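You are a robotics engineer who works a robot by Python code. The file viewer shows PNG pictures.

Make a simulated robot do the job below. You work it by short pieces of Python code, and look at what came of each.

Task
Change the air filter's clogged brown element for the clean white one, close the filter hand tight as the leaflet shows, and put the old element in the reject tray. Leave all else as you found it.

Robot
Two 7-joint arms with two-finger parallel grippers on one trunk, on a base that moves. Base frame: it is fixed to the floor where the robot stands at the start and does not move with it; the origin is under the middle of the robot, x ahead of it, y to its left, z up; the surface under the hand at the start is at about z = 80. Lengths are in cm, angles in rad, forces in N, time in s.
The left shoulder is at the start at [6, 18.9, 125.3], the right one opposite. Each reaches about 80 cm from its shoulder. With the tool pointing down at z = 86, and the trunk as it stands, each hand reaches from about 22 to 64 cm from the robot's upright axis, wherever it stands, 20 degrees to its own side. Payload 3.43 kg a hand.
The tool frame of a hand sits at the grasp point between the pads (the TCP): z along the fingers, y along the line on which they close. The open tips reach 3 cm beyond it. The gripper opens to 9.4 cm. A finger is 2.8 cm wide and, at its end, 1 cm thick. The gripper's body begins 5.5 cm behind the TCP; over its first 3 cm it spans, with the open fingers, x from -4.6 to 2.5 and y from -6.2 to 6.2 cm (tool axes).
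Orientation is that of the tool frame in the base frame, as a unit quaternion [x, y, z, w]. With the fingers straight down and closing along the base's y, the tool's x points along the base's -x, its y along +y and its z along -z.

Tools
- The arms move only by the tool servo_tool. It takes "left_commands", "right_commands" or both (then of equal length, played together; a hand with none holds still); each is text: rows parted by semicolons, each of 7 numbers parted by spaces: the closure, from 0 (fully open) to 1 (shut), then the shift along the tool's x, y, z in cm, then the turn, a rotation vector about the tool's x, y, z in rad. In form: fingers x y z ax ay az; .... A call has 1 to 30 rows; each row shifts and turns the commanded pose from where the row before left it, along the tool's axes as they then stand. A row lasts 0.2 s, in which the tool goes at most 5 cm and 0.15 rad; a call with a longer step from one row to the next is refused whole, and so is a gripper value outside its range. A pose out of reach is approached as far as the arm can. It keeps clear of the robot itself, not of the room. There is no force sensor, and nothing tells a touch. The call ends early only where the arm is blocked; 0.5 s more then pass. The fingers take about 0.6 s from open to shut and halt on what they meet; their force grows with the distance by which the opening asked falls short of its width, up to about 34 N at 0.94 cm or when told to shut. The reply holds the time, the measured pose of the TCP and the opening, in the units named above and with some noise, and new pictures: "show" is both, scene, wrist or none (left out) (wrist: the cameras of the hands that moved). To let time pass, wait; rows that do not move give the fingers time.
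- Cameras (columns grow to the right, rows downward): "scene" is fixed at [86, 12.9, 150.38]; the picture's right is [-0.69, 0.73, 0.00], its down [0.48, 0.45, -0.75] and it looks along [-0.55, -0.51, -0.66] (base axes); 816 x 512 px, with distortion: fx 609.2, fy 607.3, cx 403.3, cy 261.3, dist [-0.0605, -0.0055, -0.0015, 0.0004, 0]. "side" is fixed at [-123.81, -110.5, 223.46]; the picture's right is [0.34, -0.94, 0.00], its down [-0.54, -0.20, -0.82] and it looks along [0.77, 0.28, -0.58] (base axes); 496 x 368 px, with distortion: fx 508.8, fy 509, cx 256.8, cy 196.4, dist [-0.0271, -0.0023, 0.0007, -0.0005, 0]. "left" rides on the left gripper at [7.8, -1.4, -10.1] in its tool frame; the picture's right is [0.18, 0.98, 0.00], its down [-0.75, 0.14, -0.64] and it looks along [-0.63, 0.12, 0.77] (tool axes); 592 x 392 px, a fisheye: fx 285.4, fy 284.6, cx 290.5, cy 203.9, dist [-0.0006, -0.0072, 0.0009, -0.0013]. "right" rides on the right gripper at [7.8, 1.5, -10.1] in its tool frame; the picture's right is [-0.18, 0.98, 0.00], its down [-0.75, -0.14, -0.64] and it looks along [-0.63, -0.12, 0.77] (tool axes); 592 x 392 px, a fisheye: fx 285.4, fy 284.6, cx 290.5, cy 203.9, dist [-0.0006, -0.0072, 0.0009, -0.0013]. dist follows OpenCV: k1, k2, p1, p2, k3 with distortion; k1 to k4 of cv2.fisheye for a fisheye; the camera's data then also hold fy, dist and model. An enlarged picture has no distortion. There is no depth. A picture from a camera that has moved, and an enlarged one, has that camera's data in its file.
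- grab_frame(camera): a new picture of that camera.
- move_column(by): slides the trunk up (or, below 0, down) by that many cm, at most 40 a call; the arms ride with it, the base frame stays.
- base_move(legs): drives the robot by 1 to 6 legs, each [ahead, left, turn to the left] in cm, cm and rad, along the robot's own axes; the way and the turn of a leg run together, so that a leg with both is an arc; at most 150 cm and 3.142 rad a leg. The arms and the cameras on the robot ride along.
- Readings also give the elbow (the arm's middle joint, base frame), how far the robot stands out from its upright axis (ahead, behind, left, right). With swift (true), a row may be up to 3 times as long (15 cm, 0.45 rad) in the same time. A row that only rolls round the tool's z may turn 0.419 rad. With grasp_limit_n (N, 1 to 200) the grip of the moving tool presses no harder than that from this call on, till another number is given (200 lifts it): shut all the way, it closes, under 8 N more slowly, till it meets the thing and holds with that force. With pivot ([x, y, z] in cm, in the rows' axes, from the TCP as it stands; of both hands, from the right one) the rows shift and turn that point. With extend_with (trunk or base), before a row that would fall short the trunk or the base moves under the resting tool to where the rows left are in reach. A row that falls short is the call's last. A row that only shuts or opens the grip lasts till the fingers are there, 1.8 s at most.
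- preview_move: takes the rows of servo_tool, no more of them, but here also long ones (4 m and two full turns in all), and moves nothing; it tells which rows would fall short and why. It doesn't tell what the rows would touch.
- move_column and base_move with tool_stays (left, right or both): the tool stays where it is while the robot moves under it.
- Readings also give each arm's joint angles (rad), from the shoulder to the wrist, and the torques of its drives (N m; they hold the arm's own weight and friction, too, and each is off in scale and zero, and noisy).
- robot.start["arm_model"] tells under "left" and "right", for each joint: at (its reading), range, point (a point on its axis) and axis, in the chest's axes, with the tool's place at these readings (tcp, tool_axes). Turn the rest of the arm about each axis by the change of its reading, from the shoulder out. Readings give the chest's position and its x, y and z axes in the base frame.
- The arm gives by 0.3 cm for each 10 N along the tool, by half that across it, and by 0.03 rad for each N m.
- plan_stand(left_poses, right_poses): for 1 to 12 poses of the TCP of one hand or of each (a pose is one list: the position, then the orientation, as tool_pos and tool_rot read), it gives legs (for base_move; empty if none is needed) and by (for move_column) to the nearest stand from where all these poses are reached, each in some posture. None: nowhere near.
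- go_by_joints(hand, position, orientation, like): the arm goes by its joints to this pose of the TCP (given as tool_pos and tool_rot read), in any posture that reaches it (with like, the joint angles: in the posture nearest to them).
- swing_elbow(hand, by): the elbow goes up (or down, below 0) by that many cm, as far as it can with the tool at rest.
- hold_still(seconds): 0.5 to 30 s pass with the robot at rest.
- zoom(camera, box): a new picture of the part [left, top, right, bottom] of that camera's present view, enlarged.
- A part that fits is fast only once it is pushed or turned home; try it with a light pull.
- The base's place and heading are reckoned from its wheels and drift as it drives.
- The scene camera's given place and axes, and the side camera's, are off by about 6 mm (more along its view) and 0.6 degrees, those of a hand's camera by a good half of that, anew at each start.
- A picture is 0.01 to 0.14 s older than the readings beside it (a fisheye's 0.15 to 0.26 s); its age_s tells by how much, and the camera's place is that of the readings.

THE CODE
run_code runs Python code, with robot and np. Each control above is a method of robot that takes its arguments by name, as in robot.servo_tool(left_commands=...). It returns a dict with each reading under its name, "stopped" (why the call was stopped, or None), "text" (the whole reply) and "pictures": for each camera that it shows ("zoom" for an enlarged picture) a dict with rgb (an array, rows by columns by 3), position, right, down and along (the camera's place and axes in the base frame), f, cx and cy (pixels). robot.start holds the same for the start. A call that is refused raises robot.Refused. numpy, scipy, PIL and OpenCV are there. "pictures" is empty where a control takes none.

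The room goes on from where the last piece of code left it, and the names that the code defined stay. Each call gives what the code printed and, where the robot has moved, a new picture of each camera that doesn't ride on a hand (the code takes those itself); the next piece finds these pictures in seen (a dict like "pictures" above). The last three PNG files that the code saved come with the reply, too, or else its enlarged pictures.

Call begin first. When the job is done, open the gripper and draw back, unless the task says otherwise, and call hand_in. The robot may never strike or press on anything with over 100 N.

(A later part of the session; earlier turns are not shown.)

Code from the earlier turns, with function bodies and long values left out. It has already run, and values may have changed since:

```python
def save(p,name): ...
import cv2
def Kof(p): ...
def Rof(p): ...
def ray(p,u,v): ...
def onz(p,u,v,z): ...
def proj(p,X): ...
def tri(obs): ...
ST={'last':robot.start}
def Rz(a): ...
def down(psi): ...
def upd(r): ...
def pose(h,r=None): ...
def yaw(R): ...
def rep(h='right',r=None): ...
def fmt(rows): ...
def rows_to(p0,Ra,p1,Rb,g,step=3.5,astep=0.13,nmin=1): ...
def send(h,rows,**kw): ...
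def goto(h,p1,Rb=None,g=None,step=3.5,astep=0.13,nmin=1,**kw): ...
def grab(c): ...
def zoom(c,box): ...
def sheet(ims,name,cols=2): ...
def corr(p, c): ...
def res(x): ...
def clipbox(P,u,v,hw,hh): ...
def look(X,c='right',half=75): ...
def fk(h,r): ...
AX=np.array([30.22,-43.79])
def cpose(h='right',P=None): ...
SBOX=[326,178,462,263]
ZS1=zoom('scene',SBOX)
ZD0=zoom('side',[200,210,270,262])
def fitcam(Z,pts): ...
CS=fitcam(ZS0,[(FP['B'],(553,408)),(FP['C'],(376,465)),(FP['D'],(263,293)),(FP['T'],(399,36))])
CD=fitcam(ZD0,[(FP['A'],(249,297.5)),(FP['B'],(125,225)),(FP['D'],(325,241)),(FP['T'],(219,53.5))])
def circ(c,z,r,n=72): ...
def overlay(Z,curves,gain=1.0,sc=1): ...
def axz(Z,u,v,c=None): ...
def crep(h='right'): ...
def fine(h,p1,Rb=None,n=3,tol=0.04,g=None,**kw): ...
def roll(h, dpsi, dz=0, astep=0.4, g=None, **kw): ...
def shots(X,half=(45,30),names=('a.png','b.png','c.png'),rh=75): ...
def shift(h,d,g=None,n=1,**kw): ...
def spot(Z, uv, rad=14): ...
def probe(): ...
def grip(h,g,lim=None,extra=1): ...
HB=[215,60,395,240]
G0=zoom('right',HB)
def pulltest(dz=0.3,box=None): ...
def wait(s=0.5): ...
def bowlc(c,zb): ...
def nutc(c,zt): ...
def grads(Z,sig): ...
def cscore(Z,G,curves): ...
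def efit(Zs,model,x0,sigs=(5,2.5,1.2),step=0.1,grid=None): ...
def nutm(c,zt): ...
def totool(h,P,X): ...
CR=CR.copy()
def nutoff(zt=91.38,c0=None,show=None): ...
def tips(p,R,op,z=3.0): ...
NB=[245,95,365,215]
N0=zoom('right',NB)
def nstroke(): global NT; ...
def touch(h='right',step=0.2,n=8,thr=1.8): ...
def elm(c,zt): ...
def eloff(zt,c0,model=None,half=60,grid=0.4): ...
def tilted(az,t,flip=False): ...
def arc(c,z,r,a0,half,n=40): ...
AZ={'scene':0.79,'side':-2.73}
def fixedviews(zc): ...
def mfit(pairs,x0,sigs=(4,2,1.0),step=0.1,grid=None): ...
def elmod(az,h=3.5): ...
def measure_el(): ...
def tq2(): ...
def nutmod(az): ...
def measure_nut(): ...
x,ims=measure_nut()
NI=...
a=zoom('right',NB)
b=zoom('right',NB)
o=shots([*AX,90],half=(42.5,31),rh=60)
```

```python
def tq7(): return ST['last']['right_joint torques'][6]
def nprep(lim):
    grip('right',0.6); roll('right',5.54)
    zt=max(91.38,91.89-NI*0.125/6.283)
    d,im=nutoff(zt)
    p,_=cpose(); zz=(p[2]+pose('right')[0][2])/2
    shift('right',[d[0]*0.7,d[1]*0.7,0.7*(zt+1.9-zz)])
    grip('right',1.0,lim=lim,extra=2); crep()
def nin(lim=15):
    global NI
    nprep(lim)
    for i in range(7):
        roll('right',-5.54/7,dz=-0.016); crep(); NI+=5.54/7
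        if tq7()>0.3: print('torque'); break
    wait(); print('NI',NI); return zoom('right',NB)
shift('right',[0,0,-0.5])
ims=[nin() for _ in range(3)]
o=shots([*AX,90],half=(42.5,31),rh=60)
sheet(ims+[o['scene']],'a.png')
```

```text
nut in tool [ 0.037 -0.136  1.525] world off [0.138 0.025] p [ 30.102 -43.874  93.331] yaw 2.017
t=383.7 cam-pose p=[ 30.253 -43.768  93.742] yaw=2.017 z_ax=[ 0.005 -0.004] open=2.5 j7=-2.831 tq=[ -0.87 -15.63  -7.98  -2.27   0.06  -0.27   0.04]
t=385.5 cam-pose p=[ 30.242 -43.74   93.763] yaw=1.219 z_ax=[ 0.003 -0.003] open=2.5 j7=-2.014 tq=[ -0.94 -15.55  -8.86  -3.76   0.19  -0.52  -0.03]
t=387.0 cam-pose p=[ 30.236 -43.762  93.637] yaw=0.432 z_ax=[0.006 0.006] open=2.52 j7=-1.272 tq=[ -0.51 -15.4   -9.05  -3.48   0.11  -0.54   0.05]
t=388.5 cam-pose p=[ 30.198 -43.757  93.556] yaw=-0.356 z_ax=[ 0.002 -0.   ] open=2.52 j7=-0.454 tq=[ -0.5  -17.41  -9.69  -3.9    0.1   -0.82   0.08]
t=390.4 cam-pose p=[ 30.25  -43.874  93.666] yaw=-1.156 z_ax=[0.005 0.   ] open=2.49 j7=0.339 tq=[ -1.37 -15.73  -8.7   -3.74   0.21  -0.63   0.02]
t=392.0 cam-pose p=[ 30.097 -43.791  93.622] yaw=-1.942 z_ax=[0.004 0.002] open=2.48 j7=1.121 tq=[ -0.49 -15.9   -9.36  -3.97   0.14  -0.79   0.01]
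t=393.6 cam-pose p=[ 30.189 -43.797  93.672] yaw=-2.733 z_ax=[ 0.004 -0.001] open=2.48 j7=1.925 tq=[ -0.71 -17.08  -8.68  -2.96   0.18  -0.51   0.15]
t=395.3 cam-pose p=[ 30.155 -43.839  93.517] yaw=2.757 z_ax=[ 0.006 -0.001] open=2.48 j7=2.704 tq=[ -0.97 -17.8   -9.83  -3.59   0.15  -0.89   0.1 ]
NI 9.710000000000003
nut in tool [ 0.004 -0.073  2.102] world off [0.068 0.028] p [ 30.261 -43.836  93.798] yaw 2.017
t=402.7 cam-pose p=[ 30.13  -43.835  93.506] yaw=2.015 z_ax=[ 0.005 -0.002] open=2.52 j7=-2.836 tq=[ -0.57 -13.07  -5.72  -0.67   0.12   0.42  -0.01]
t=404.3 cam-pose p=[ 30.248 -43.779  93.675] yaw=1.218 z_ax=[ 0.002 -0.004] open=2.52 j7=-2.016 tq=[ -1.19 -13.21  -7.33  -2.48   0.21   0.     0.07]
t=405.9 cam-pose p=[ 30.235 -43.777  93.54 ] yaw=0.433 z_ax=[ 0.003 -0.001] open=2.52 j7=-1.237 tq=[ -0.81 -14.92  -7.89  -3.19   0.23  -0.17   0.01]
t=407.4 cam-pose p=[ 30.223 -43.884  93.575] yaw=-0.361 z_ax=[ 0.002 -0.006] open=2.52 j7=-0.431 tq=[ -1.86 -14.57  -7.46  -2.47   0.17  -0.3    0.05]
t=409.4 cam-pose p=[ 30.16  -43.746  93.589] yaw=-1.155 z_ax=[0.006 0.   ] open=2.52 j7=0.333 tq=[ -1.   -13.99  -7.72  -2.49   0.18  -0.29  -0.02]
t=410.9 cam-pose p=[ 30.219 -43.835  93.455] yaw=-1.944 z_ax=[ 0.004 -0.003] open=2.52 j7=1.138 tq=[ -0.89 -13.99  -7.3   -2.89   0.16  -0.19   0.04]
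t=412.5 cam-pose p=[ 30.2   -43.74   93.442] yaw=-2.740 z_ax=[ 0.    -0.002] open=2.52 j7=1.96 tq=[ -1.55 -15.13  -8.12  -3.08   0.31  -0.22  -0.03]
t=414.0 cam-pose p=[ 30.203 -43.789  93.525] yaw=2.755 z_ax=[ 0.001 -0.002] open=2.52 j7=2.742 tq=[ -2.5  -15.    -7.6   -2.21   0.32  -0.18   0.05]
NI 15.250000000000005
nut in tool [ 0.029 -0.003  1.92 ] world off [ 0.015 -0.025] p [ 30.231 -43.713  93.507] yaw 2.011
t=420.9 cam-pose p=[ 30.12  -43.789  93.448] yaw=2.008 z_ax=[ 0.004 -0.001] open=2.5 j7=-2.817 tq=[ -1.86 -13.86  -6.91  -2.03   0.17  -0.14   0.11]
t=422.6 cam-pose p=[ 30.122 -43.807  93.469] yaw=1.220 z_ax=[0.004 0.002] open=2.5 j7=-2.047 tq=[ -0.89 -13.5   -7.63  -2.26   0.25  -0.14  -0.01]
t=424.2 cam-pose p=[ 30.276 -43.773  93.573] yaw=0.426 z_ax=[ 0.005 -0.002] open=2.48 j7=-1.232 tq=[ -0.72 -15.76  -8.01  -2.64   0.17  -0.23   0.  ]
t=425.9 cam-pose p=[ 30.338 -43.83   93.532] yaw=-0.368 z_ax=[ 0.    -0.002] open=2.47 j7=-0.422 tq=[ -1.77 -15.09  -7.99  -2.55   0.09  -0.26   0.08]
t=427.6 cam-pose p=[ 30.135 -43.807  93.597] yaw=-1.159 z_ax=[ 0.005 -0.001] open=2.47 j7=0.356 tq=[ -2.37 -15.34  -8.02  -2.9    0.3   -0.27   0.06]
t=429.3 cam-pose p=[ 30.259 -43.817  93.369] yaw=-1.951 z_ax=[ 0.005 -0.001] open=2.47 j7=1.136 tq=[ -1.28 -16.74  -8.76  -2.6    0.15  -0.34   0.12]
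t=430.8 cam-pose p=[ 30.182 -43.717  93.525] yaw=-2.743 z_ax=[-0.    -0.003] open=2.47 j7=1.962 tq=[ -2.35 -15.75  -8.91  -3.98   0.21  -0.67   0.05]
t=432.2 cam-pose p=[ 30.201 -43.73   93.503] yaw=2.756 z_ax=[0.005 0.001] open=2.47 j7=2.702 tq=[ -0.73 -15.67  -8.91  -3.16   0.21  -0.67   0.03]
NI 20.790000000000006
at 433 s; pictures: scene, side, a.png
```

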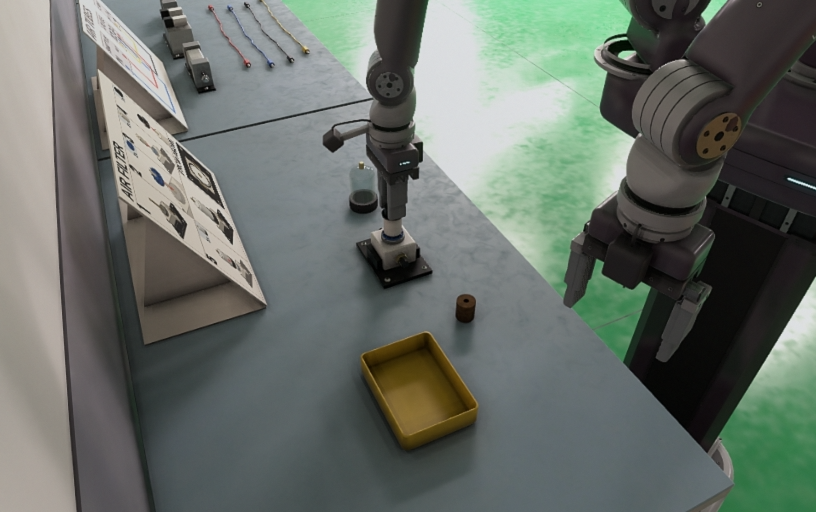

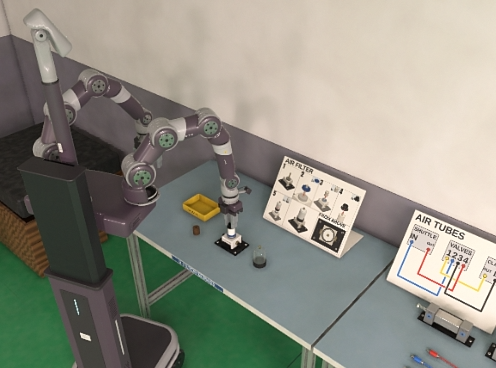

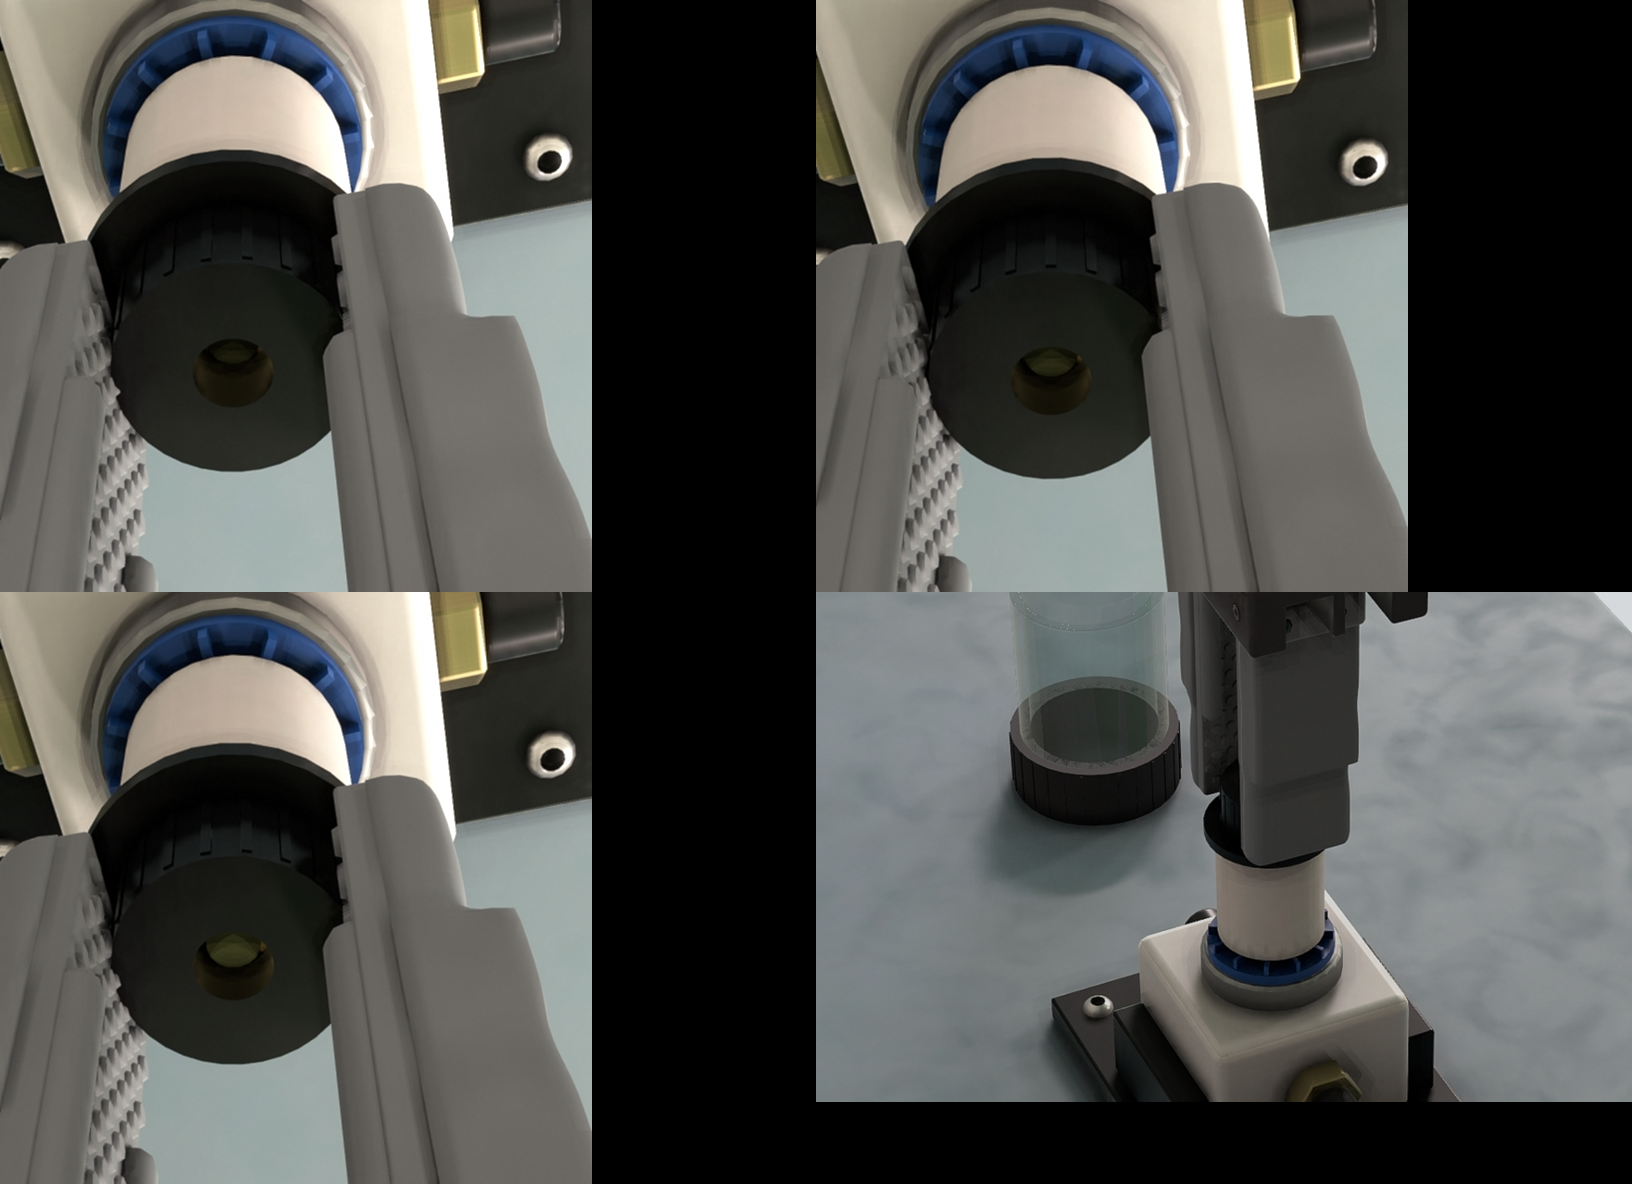

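```python
def avg7(n=3): return np.mean([tq7()]+[wait()['right_joint torques'][6] for _ in range(n-1)])
nprep(15); print(ST['last']['chest position'])
ims=[]
for i in range(4):
    roll('right',-0.75,dz=-0.02); crep(); NI+=0.75
    if tq7()>0.25: break
wait(); ims.append(zoom('right',NB))
for i in range(25):
    roll('right',-0.1); NI+=0.1; t=avg7(3); r=ST['last']
    print(round(NI,2),'tq7',round(t,3),'yaw',round(yaw(cpose()[1]),3),r['right_opening'],r['right_joint angles'][6],r['right_joint torques'][1])
    if t>0.25 or r['right_joint angles'][6]>2.8: break
ims.append(zoom('right',NB))
sheet(ims,'a.png')
```

```text
nut in tool [-0.04   0.003  2.066] world off [-0.02   0.035] p [ 30.23  -43.828  93.543] yaw 2.012
t=439.1 cam-pose p=[ 30.196 -43.798  93.541] yaw=2.010 z_ax=[0.008 0.001] open=2.5 j7=-2.84 tq=[ -0.89 -13.86  -7.43  -2.24   0.18  -0.11  -0.01]
[0.14, -0.15, 126.73]
t=440.7 cam-pose p=[ 30.143 -43.811  93.436] yaw=1.259 z_ax=[ 0.005 -0.005] open=2.5 j7=-2.061 tq=[ -1.76 -14.1   -7.75  -2.54   0.25  -0.27   0.07]
t=442.2 cam-pose p=[ 30.1   -43.666  93.463] yaw=0.508 z_ax=[ 0.002 -0.001] open=2.5 j7=-1.311 tq=[ -2.12 -13.74  -7.59  -2.33   0.23  -0.32   0.04]
t=444.2 cam-pose p=[ 30.232 -43.748  93.448] yaw=-0.239 z_ax=[ 0.004 -0.   ] open=2.5 j7=-0.586 tq=[ -0.64 -17.4   -9.38  -3.72   0.18  -0.36   0.  ]
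t=445.8 cam-pose p=[ 30.198 -43.756  93.548] yaw=-0.987 z_ax=[0.006 0.001] open=2.5 j7=0.157 tq=[ -0.57 -15.71  -8.64  -3.59   0.13  -0.53   0.15]
23.89 tq7 0.133 yaw -1.09 2.5 0.283 -16.08
23.99 tq7 0.093 yaw -1.19 2.5 0.401 -15.59
24.09 tq7 0.057 yaw -1.292 2.5 0.49 -15.99
24.19 tq7 0.063 yaw -1.389 2.5 0.579 -15.87
24.29 tq7 0.103 yaw -1.487 2.5 0.693 -15.71
24.39 tq7 0.09 yaw -1.591 2.5 0.803 -16.24
24.49 tq7 0.107 yaw -1.688 2.5 0.881 -15.65
24.59 tq7 0.08 yaw -1.791 2.5 0.997 -15.79
24.69 tq7 0.12 yaw -1.888 2.5 1.107 -15.82
24.79 tq7 0.1 yaw -1.991 2.51 1.206 -15.85
24.89 tq7 0.077 yaw -2.086 2.5 1.293 -16.27
24.99 tq7 0.047 yaw -2.193 2.52 1.395 -15.72
25.09 tq7 0.097 yaw -2.284 2.52 1.489 -15.98
25.19 tq7 0.153 yaw -2.384 2.52 1.593 -15.47
25.29 tq7 0.083 yaw -2.487 2.52 1.658 -15.59
25.39 tq7 0.06 yaw -2.587 2.47 1.775 -15.87
25.49 tq7 0.123 yaw -2.687 2.47 1.878 -14.78
25.59 tq7 0.167 yaw -2.787 2.47 1.979 -15.29
25.69 tq7 0.103 yaw -2.886 2.47 2.084 -14.39
25.79 tq7 0.16 yaw -2.989 2.47 2.194 -13.99
25.89 tq7 0.133 yaw -3.083 2.45 2.243 -13.4
25.99 tq7 0.13 yaw 3.096 2.47 2.353 -13.86
26.09 tq7 0.137 yaw 2.993 2.47 2.468 -14.87
26.19 tq7 0.14 yaw 2.893 2.5 2.573 -13.94
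26.29 tq7 0.14 yaw 2.797 2.53 2.672 -14.2
at 486 s; pictures: scene, side, a.png
```

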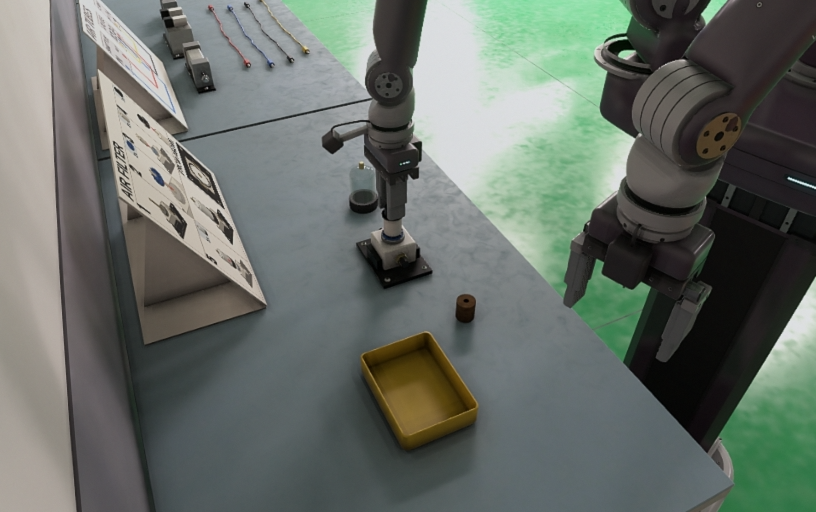

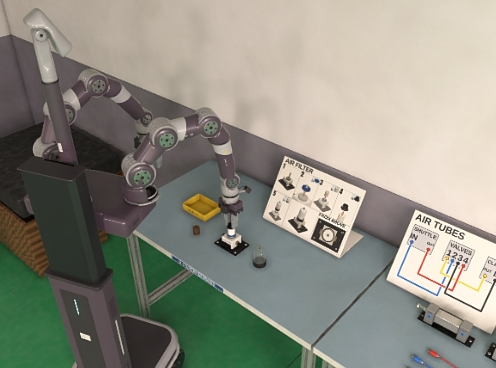

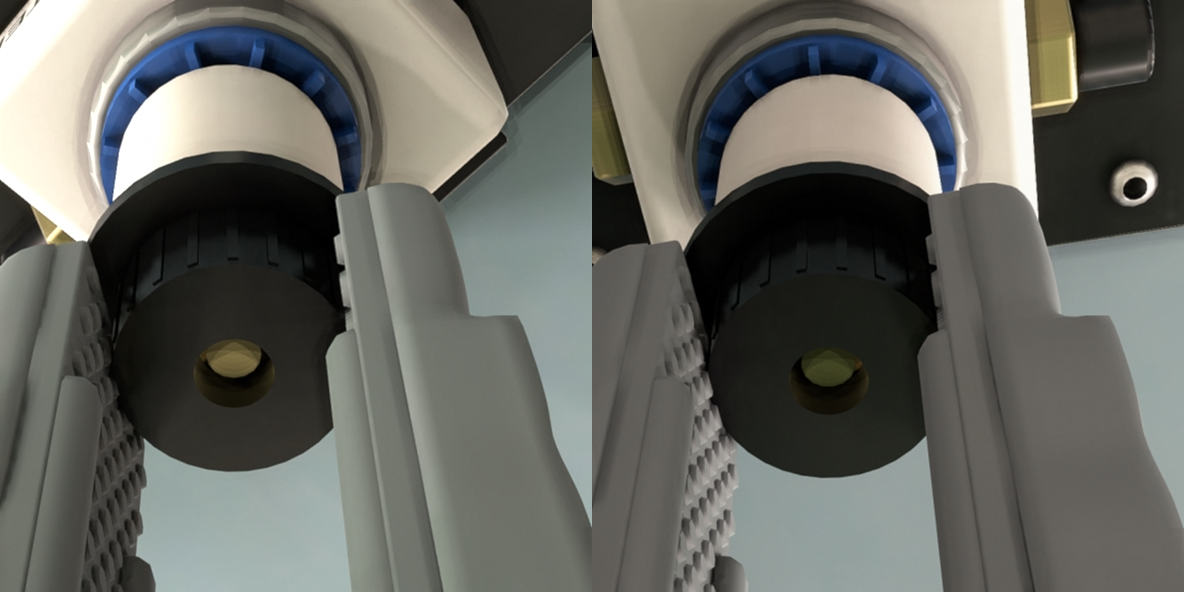

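```python
grip('right',0.6); roll('right',3.4)
d,im=nutoff(91.38)
p,_=cpose(); zz=(p[2]+pose('right')[0][2])/2
shift('right',[d[0]*0.7,d[1]*0.7,0.7*(91.38+1.8-zz)])
print('base',avg7(4))
grip('right',1.0,lim=200,extra=2); wait(); crep()
KB=[270,110,340,180]
def knurl(Z): return np.clip(255*(Z['rgb']/255.)**0.55,0,255).astype(np.uint8)[80:420]
ims=[knurl(zoom('right',KB))]
for i in range(5):
    roll('right',-0.06); t=avg7(4); r=ST['last']
    print(i,'tq7',round(t,3),'yaw',round(yaw(cpose()[1]),3),r['right_opening'],r['right_joint angles'][6],r['right_joint torques'][1])
    ims.append(knurl(zoom('right',KB)))
    if t>0.45: break
sheet(ims,'a.png')
```

```text
nut in tool [0.172 0.008 1.955] world off [-0.171  0.022] p [ 30.395 -43.728  93.336] yaw -0.087
base 0.0525
t=493.2 cam-pose p=[ 30.091 -43.765  93.252] yaw=-0.087 z_ax=[0.002 0.001] open=2.46 j7=-0.737 tq=[ -0.36 -14.12  -6.67  -2.     0.19  -0.36  -0.03]
0 tq7 0.105 yaw -0.148 2.45 -0.672 -13.91
1 tq7 0.19 yaw -0.209 2.45 -0.6 -13.98
2 tq7 0.16 yaw -0.269 2.43 -0.531 -14.36
3 tq7 0.205 yaw -0.327 2.43 -0.469 -14.62
4 tq7 0.198 yaw -0.386 2.43 -0.401 -14.93
at 503 s; pictures: scene, side, a.png
```

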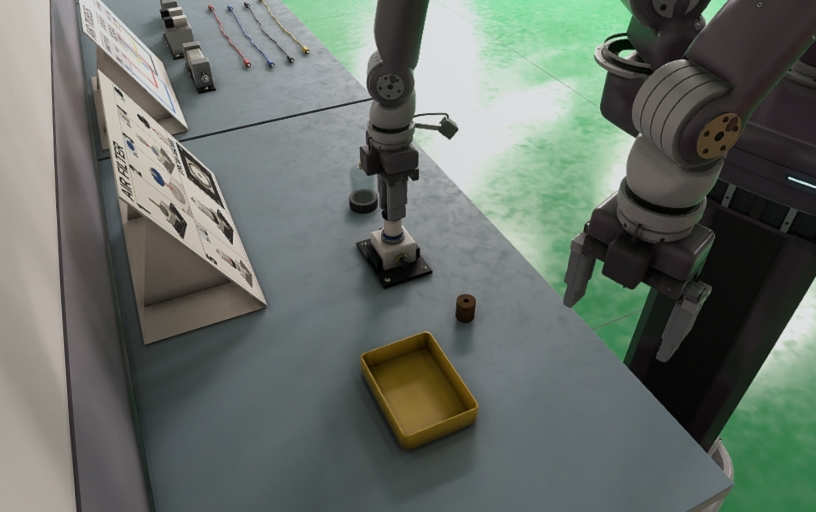

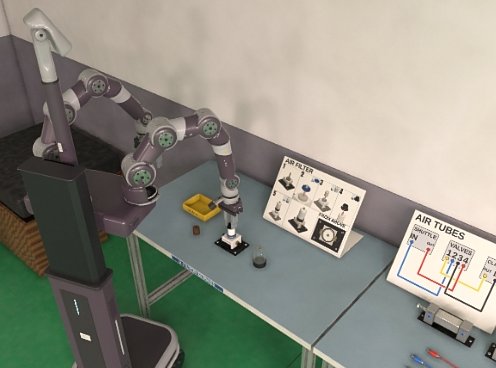

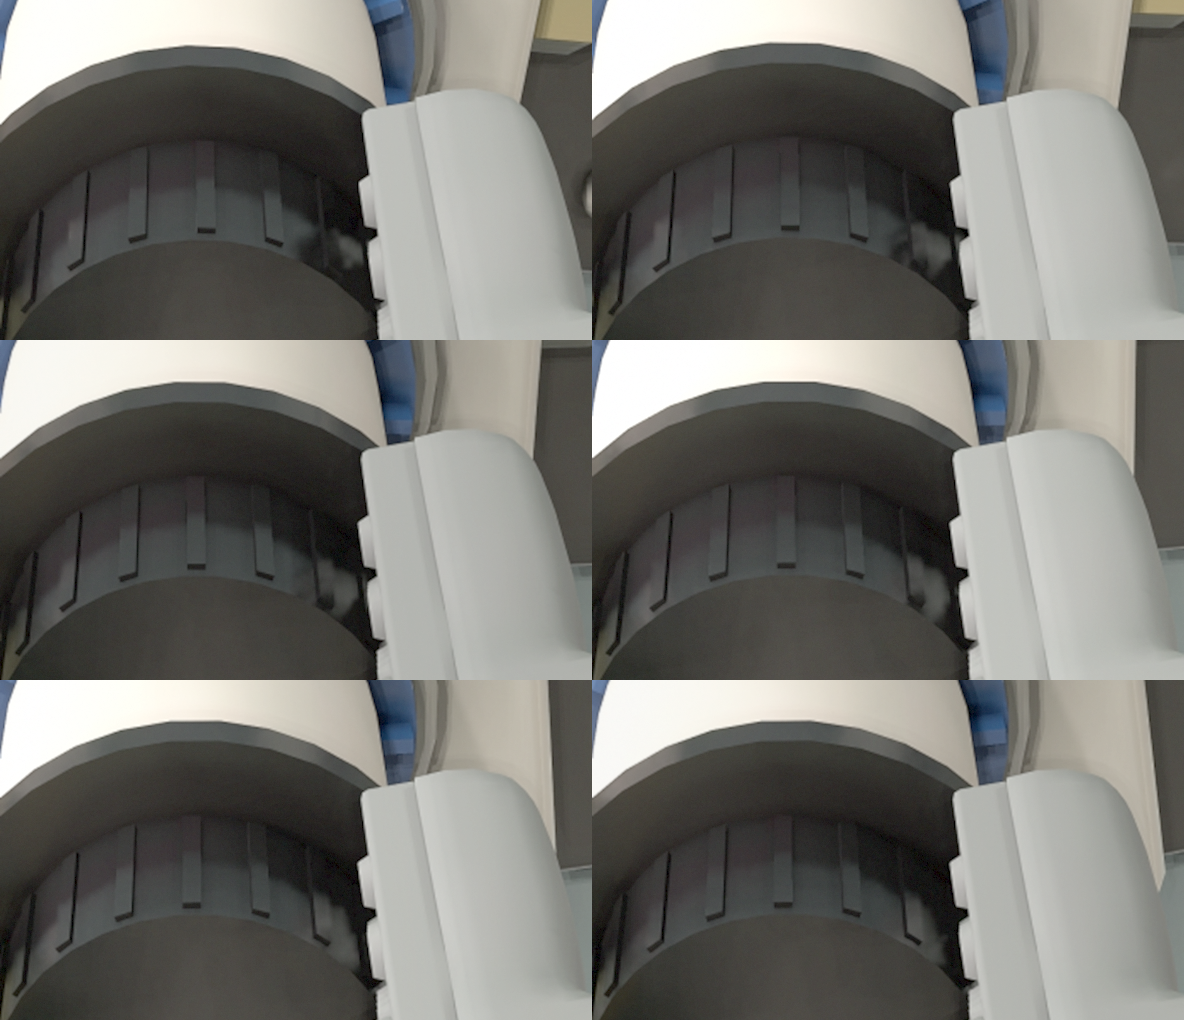

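```python
ims=[knurl(zoom('right',KB))]
for i in range(5):
    roll('right',-0.06); t=avg7(4); r=ST['last']
    print(i,'tq7',round(t,3),'yaw',round(yaw(cpose()[1]),3),r['right_opening'],r['right_joint angles'][6],r['right_joint torques'][1])
    ims.append(knurl(zoom('right',KB)))
    if t>0.33: break
sheet(ims,'a.png')
```

```text
0 tq7 0.23 yaw -0.445 2.4 -0.368 -14.49
1 tq7 0.192 yaw -0.508 2.4 -0.307 -12.54
2 tq7 0.208 yaw -0.565 2.44 -0.246 -12.9
3 tq7 0.225 yaw -0.63 2.44 -0.176 -12.69
4 tq7 0.218 yaw -0.686 2.44 -0.124 -14.07
at 514 s; pictures: scene, side, a.png
```

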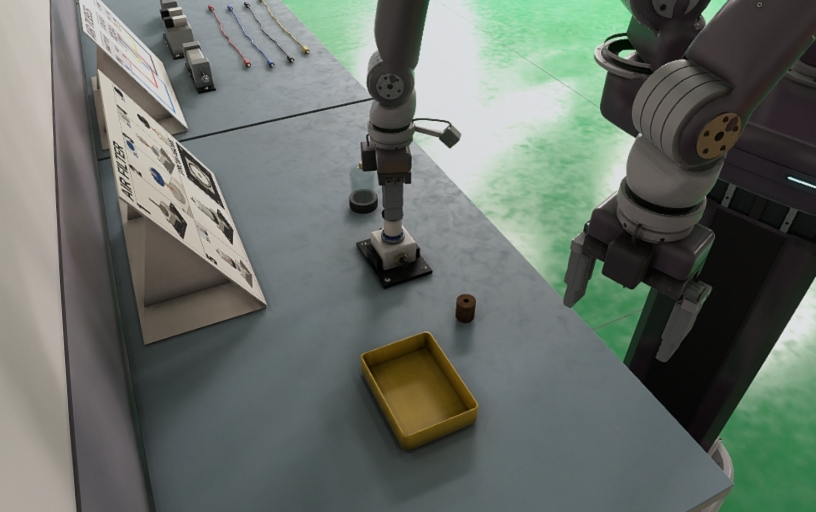

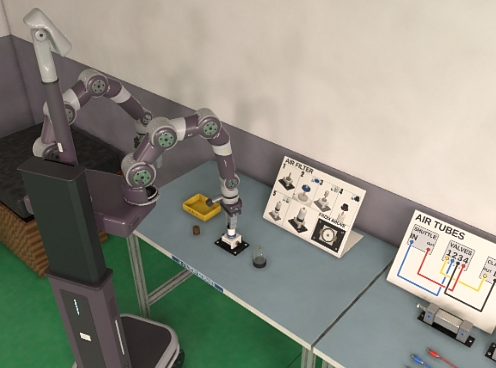

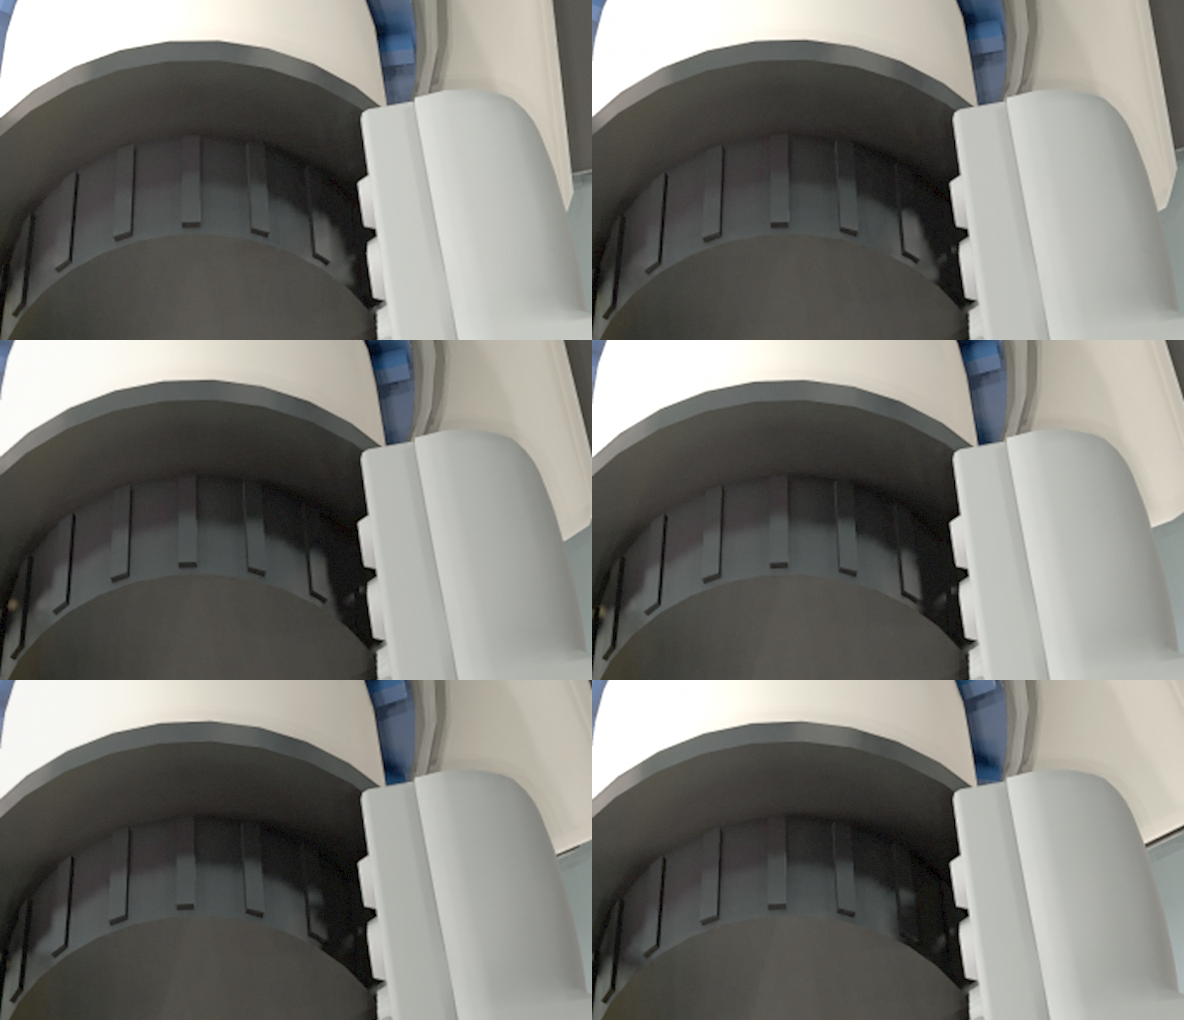

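```python
wait(); N3=zoom('right',NB)
def crop_hole(Z):
    q=corr(Z,CR); x=efit([q],lambda x:[circ(x,91.38,1.31,60),circ(x,91.38,0.425,40)],AX,grid=0.3)
    best=efit([q],lambda y:[arc(x,y[0],0.29,0,np.pi,40)],[90.9],sigs=(2,1),step=0.05)
    u,v=proj(q,[*x,91.38]); print(x,best,u,v)
    im=np.clip(255*(Z['rgb']/255.)**0.5,0,255).astype(np.uint8)
    M=np.array([[4,0,240-4*u],[0,4,240-4*v]]); return cv2.warpAffine(im,M,(480,480),flags=cv2.INTER_CUBIC)
sheet([crop_hole(N0),crop_hole(N3)],'a.png')
```

```text
[ 30.218 -43.709] [91.049] 234.8662096561449 384.5636510340526
[ 30.196 -43.823] [91.077] 234.13045155900804 379.15846713516487
at 514 s; pictures: scene, side, a.png
```

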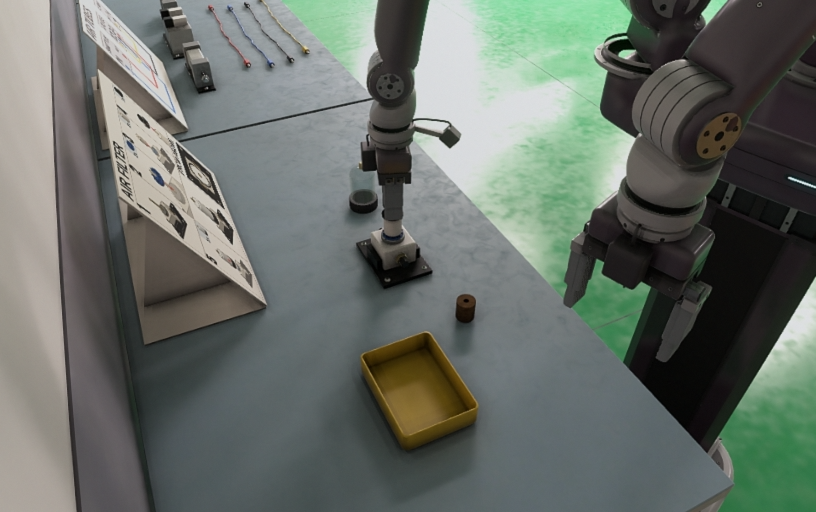

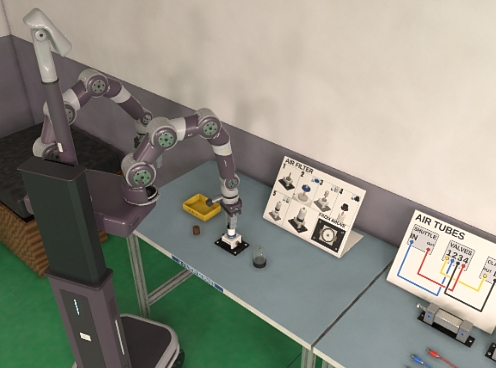

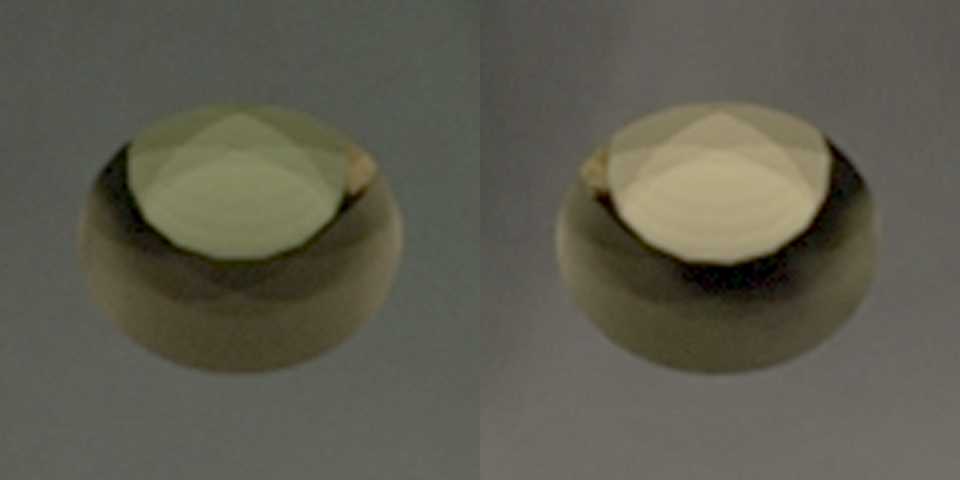

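```python
grip('right',0.5,extra=2); shift('right',[0,0,6],n=4); wait()
ZN=zoom('scene',SBOX)
BOWL=np.array([23.0,-59.15])
goto('right',[*BOWL,99],down(-0.4),g=0.2); goto('right',[*BOWL,92],down(-0.4),step=2.5)
def bowlm(c,zb,psi=-0.4):
    a=psi+np.pi
    return [arc(c,zb+2,2.4,a,1.3,50),arc(c,zb+2,2.7,a,1.3,40),arc(c,zb,2.7,a,0.9,30),circ(c,zb+9.78,0.33,24),arc(c,zb+8.5,0.5,a,1.3,16)]
def bowloff(zb,c0,grid=0.4):
    wait(); P,Z=look([*c0,zb+5],'right',95); q=corr(Z,CR); p,R=cpose('right',P); psi=yaw(R)
    x=efit([q],lambda x:bowlm(x,zb,psi),c0,grid=grid)
    t=R.T@(np.r_[x,zb]-p); d=R@np.r_[t[:2],0]
    print('bowl',x,'in tool',t,'world off',d[:2],'p',p,'yaw',round(yaw(R),3),R[:2,2])
    return d,overlay(q,bowlm(x,zb,psi),gain=1.4)
d,im0=bowloff(80.0,BOWL)
sheet([im0,ZN],'a.png')
```

```text
bowl [ 22.891 -58.989] in tool [ 0.157  0.095 11.796] world off [-0.107  0.149] p [ 22.998 -59.147  91.796] yaw -0.402 [-0.     0.001]
at 520 s; pictures: scene, side, a.png
```

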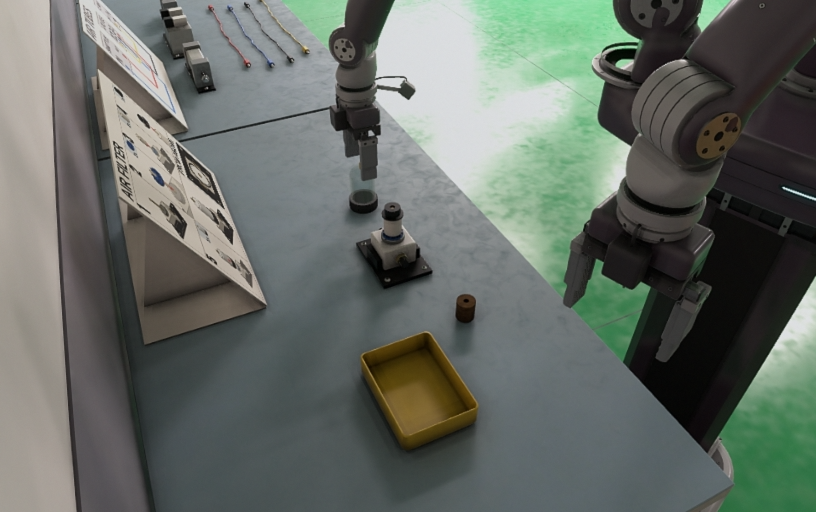

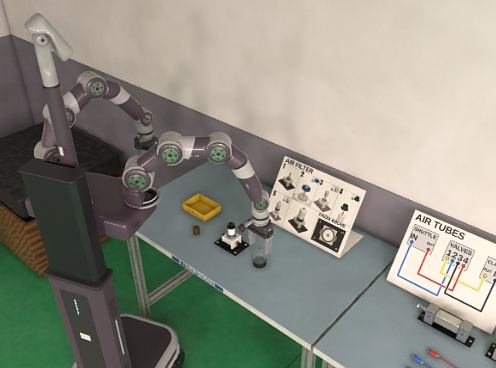

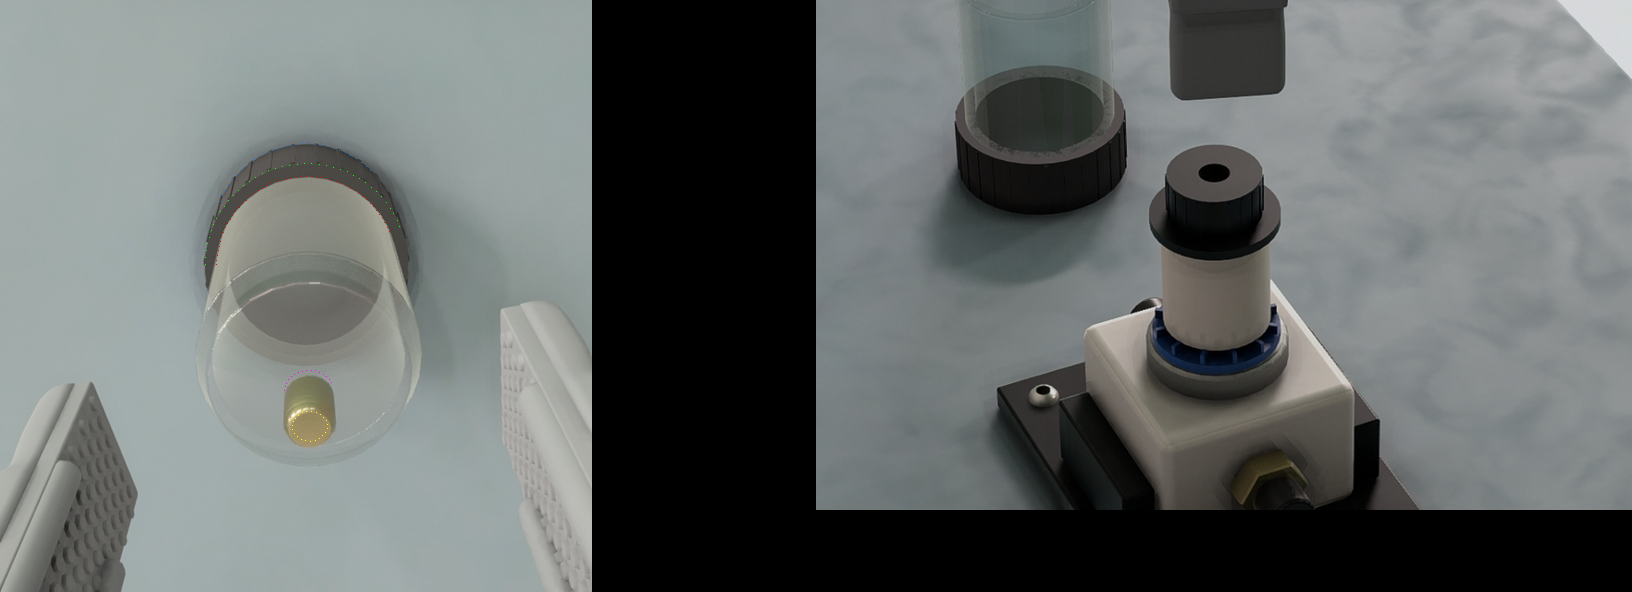

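```python
shift('right',[d[0],d[1],85.75-91.85],n=4)
d,im0=bowloff(80.0,BOWL)
if np.linalg.norm(d[:2])>0.06:
    shift('right',[d[0]*0.7,d[1]*0.7,0]); d,im0=bowloff(80.0,BOWL)
grip('right',0.42); grip('right',1.0,lim=200,extra=2); wait(); crep(); B0=zoom('right',HB)
sheet([im0,B0,G0],'a.png')
```

```text
bowl [ 22.913 -59.129] in tool [ 0.011 -0.081  5.71 ] world off [-0.042 -0.07 ] p [ 22.951 -59.065  85.71 ] yaw -0.401 [0.001 0.001]
bowl [ 22.826 -59.052] in tool [0.007 0.04  5.655] world off [0.01  0.039] p [ 22.816 -59.097  85.655] yaw -0.403 [0.    0.001]
t=524.7 cam-pose p=[ 22.893 -59.14   85.651] yaw=-0.402 z_ax=[-0.004  0.003] open=4.67 j7=-0.766 tq=[ -0.68 -17.21  -7.49  -3.25   0.22  -0.1    0.01]
at 525 s; pictures: scene, side, a.png
```

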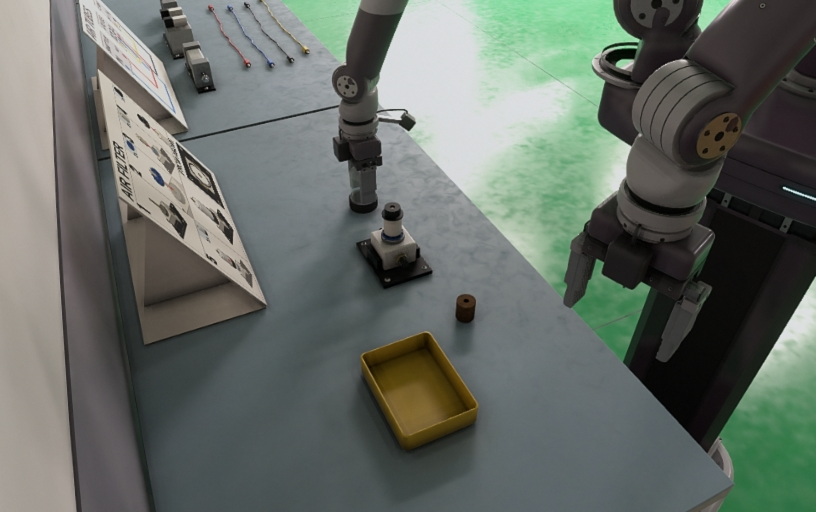

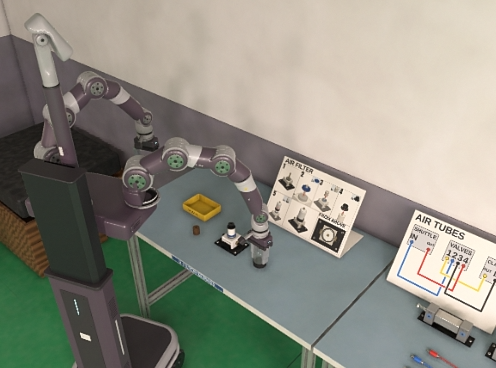

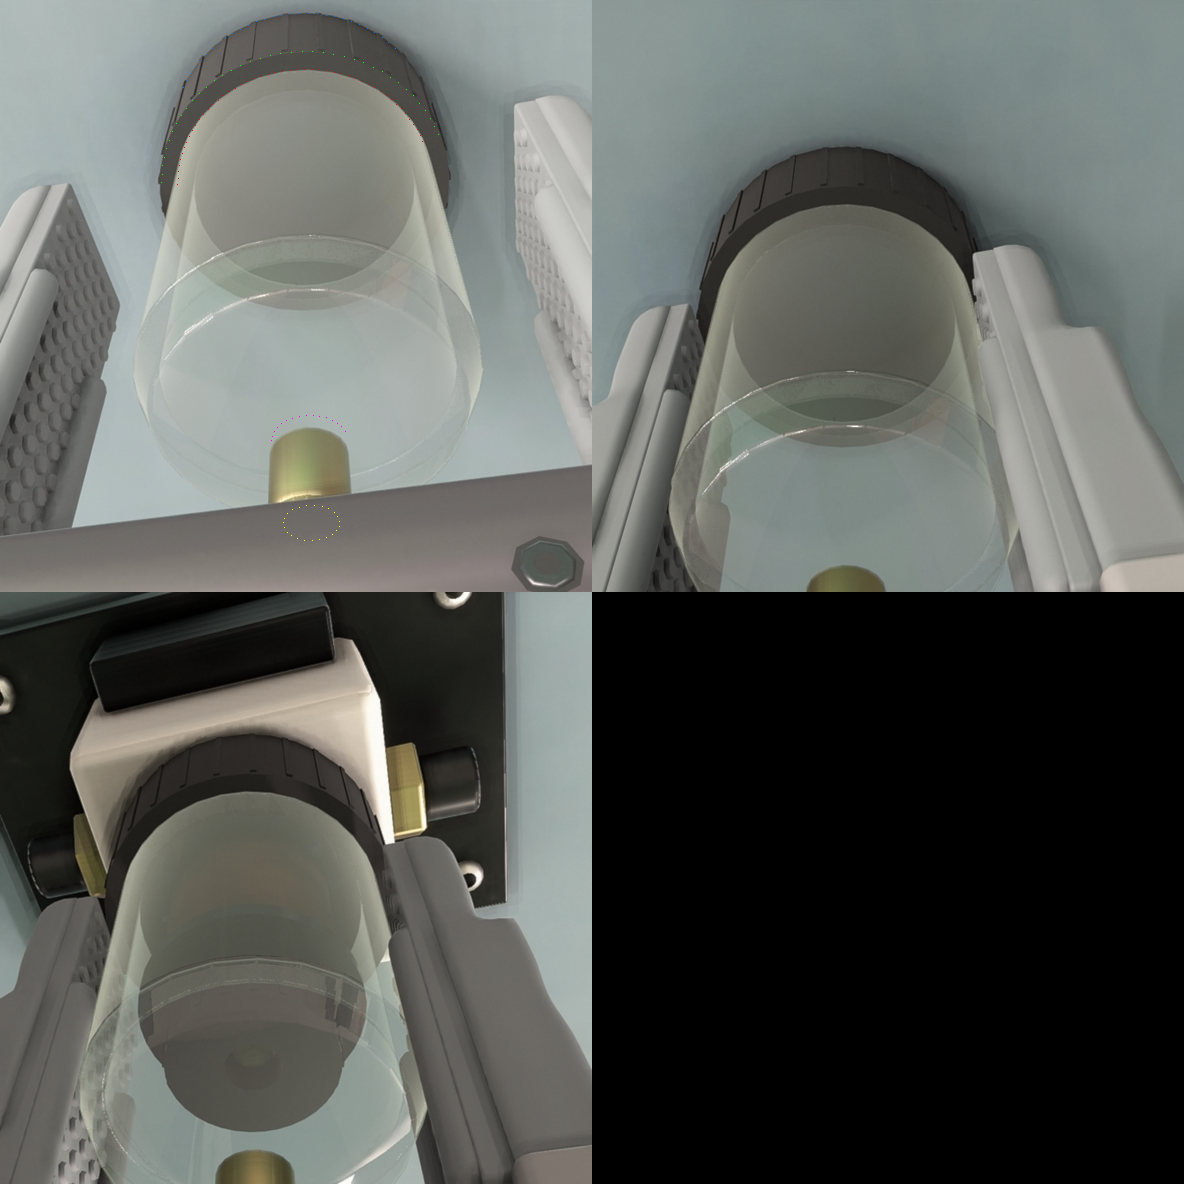

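```python
shift('right',[0,0,14.5],n=6)
goto('right',[*AX,100.2],down(0.65),step=2.5); goto('right',[*AX,97.8],down(0.65),step=1); wait(); p,R=crep()
def ringmod(az):
    return lambda x:[arc(x[:2],x[2],2.7,az,1.3,60),arc(x[:2],x[2]+2,2.7,az,1.4,60),arc(x[:2],x[2]+2,2.4,az,1.2,50)]
def measure_ring():
    wait(); p,R=cpose(); V=fixedviews(p[2]-4.5)
    pairs=[(V[k],ringmod(AZ[k])) for k in V]
    x=mfit(pairs,p+[0,0,-5.65],grid=0.2,sigs=(3,1.8,1.0))
    print('ring bottom',x,'off',x[:2]-AX,'tcp',p,R[:2,2])
    return x,[overlay(Z,m(x),gain=1.5,sc=2)[a:b,c:e] for (Z,m),(a,b,c,e) in zip(pairs,[(150,850,600,1200),(180,580,300,700)])]
x0=mfit([(corr(ZS1,CS),ringmod(AZ['scene'])),(corr(ZD0,CD),ringmod(AZ['side']))],[*AX,85.0],grid=0.2,sigs=(3,1.8,1.0)); print('closed ring',x0,x0[:2]-AX)
RING0=x0
x,ims=measure_ring()
sheet(ims+[zoom('right',HB)],'a.png')
```

```text
t=530.1 cam-pose p=[ 30.245 -43.899  97.634] yaw=0.650 z_ax=[-0.    -0.001] open=4.67 j7=-1.454 tq=[ -1.03 -13.9   -7.48  -2.2    0.08   0.05   0.05]
closed ring [ 30.264 -43.754  85.016] [0.044 0.036]
ring bottom [ 30.286 -43.898  92.102] off [ 0.066 -0.108] tcp [ 30.245 -43.9    97.644] [-0.    -0.001]
at 531 s; pictures: scene, side, a.png
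```

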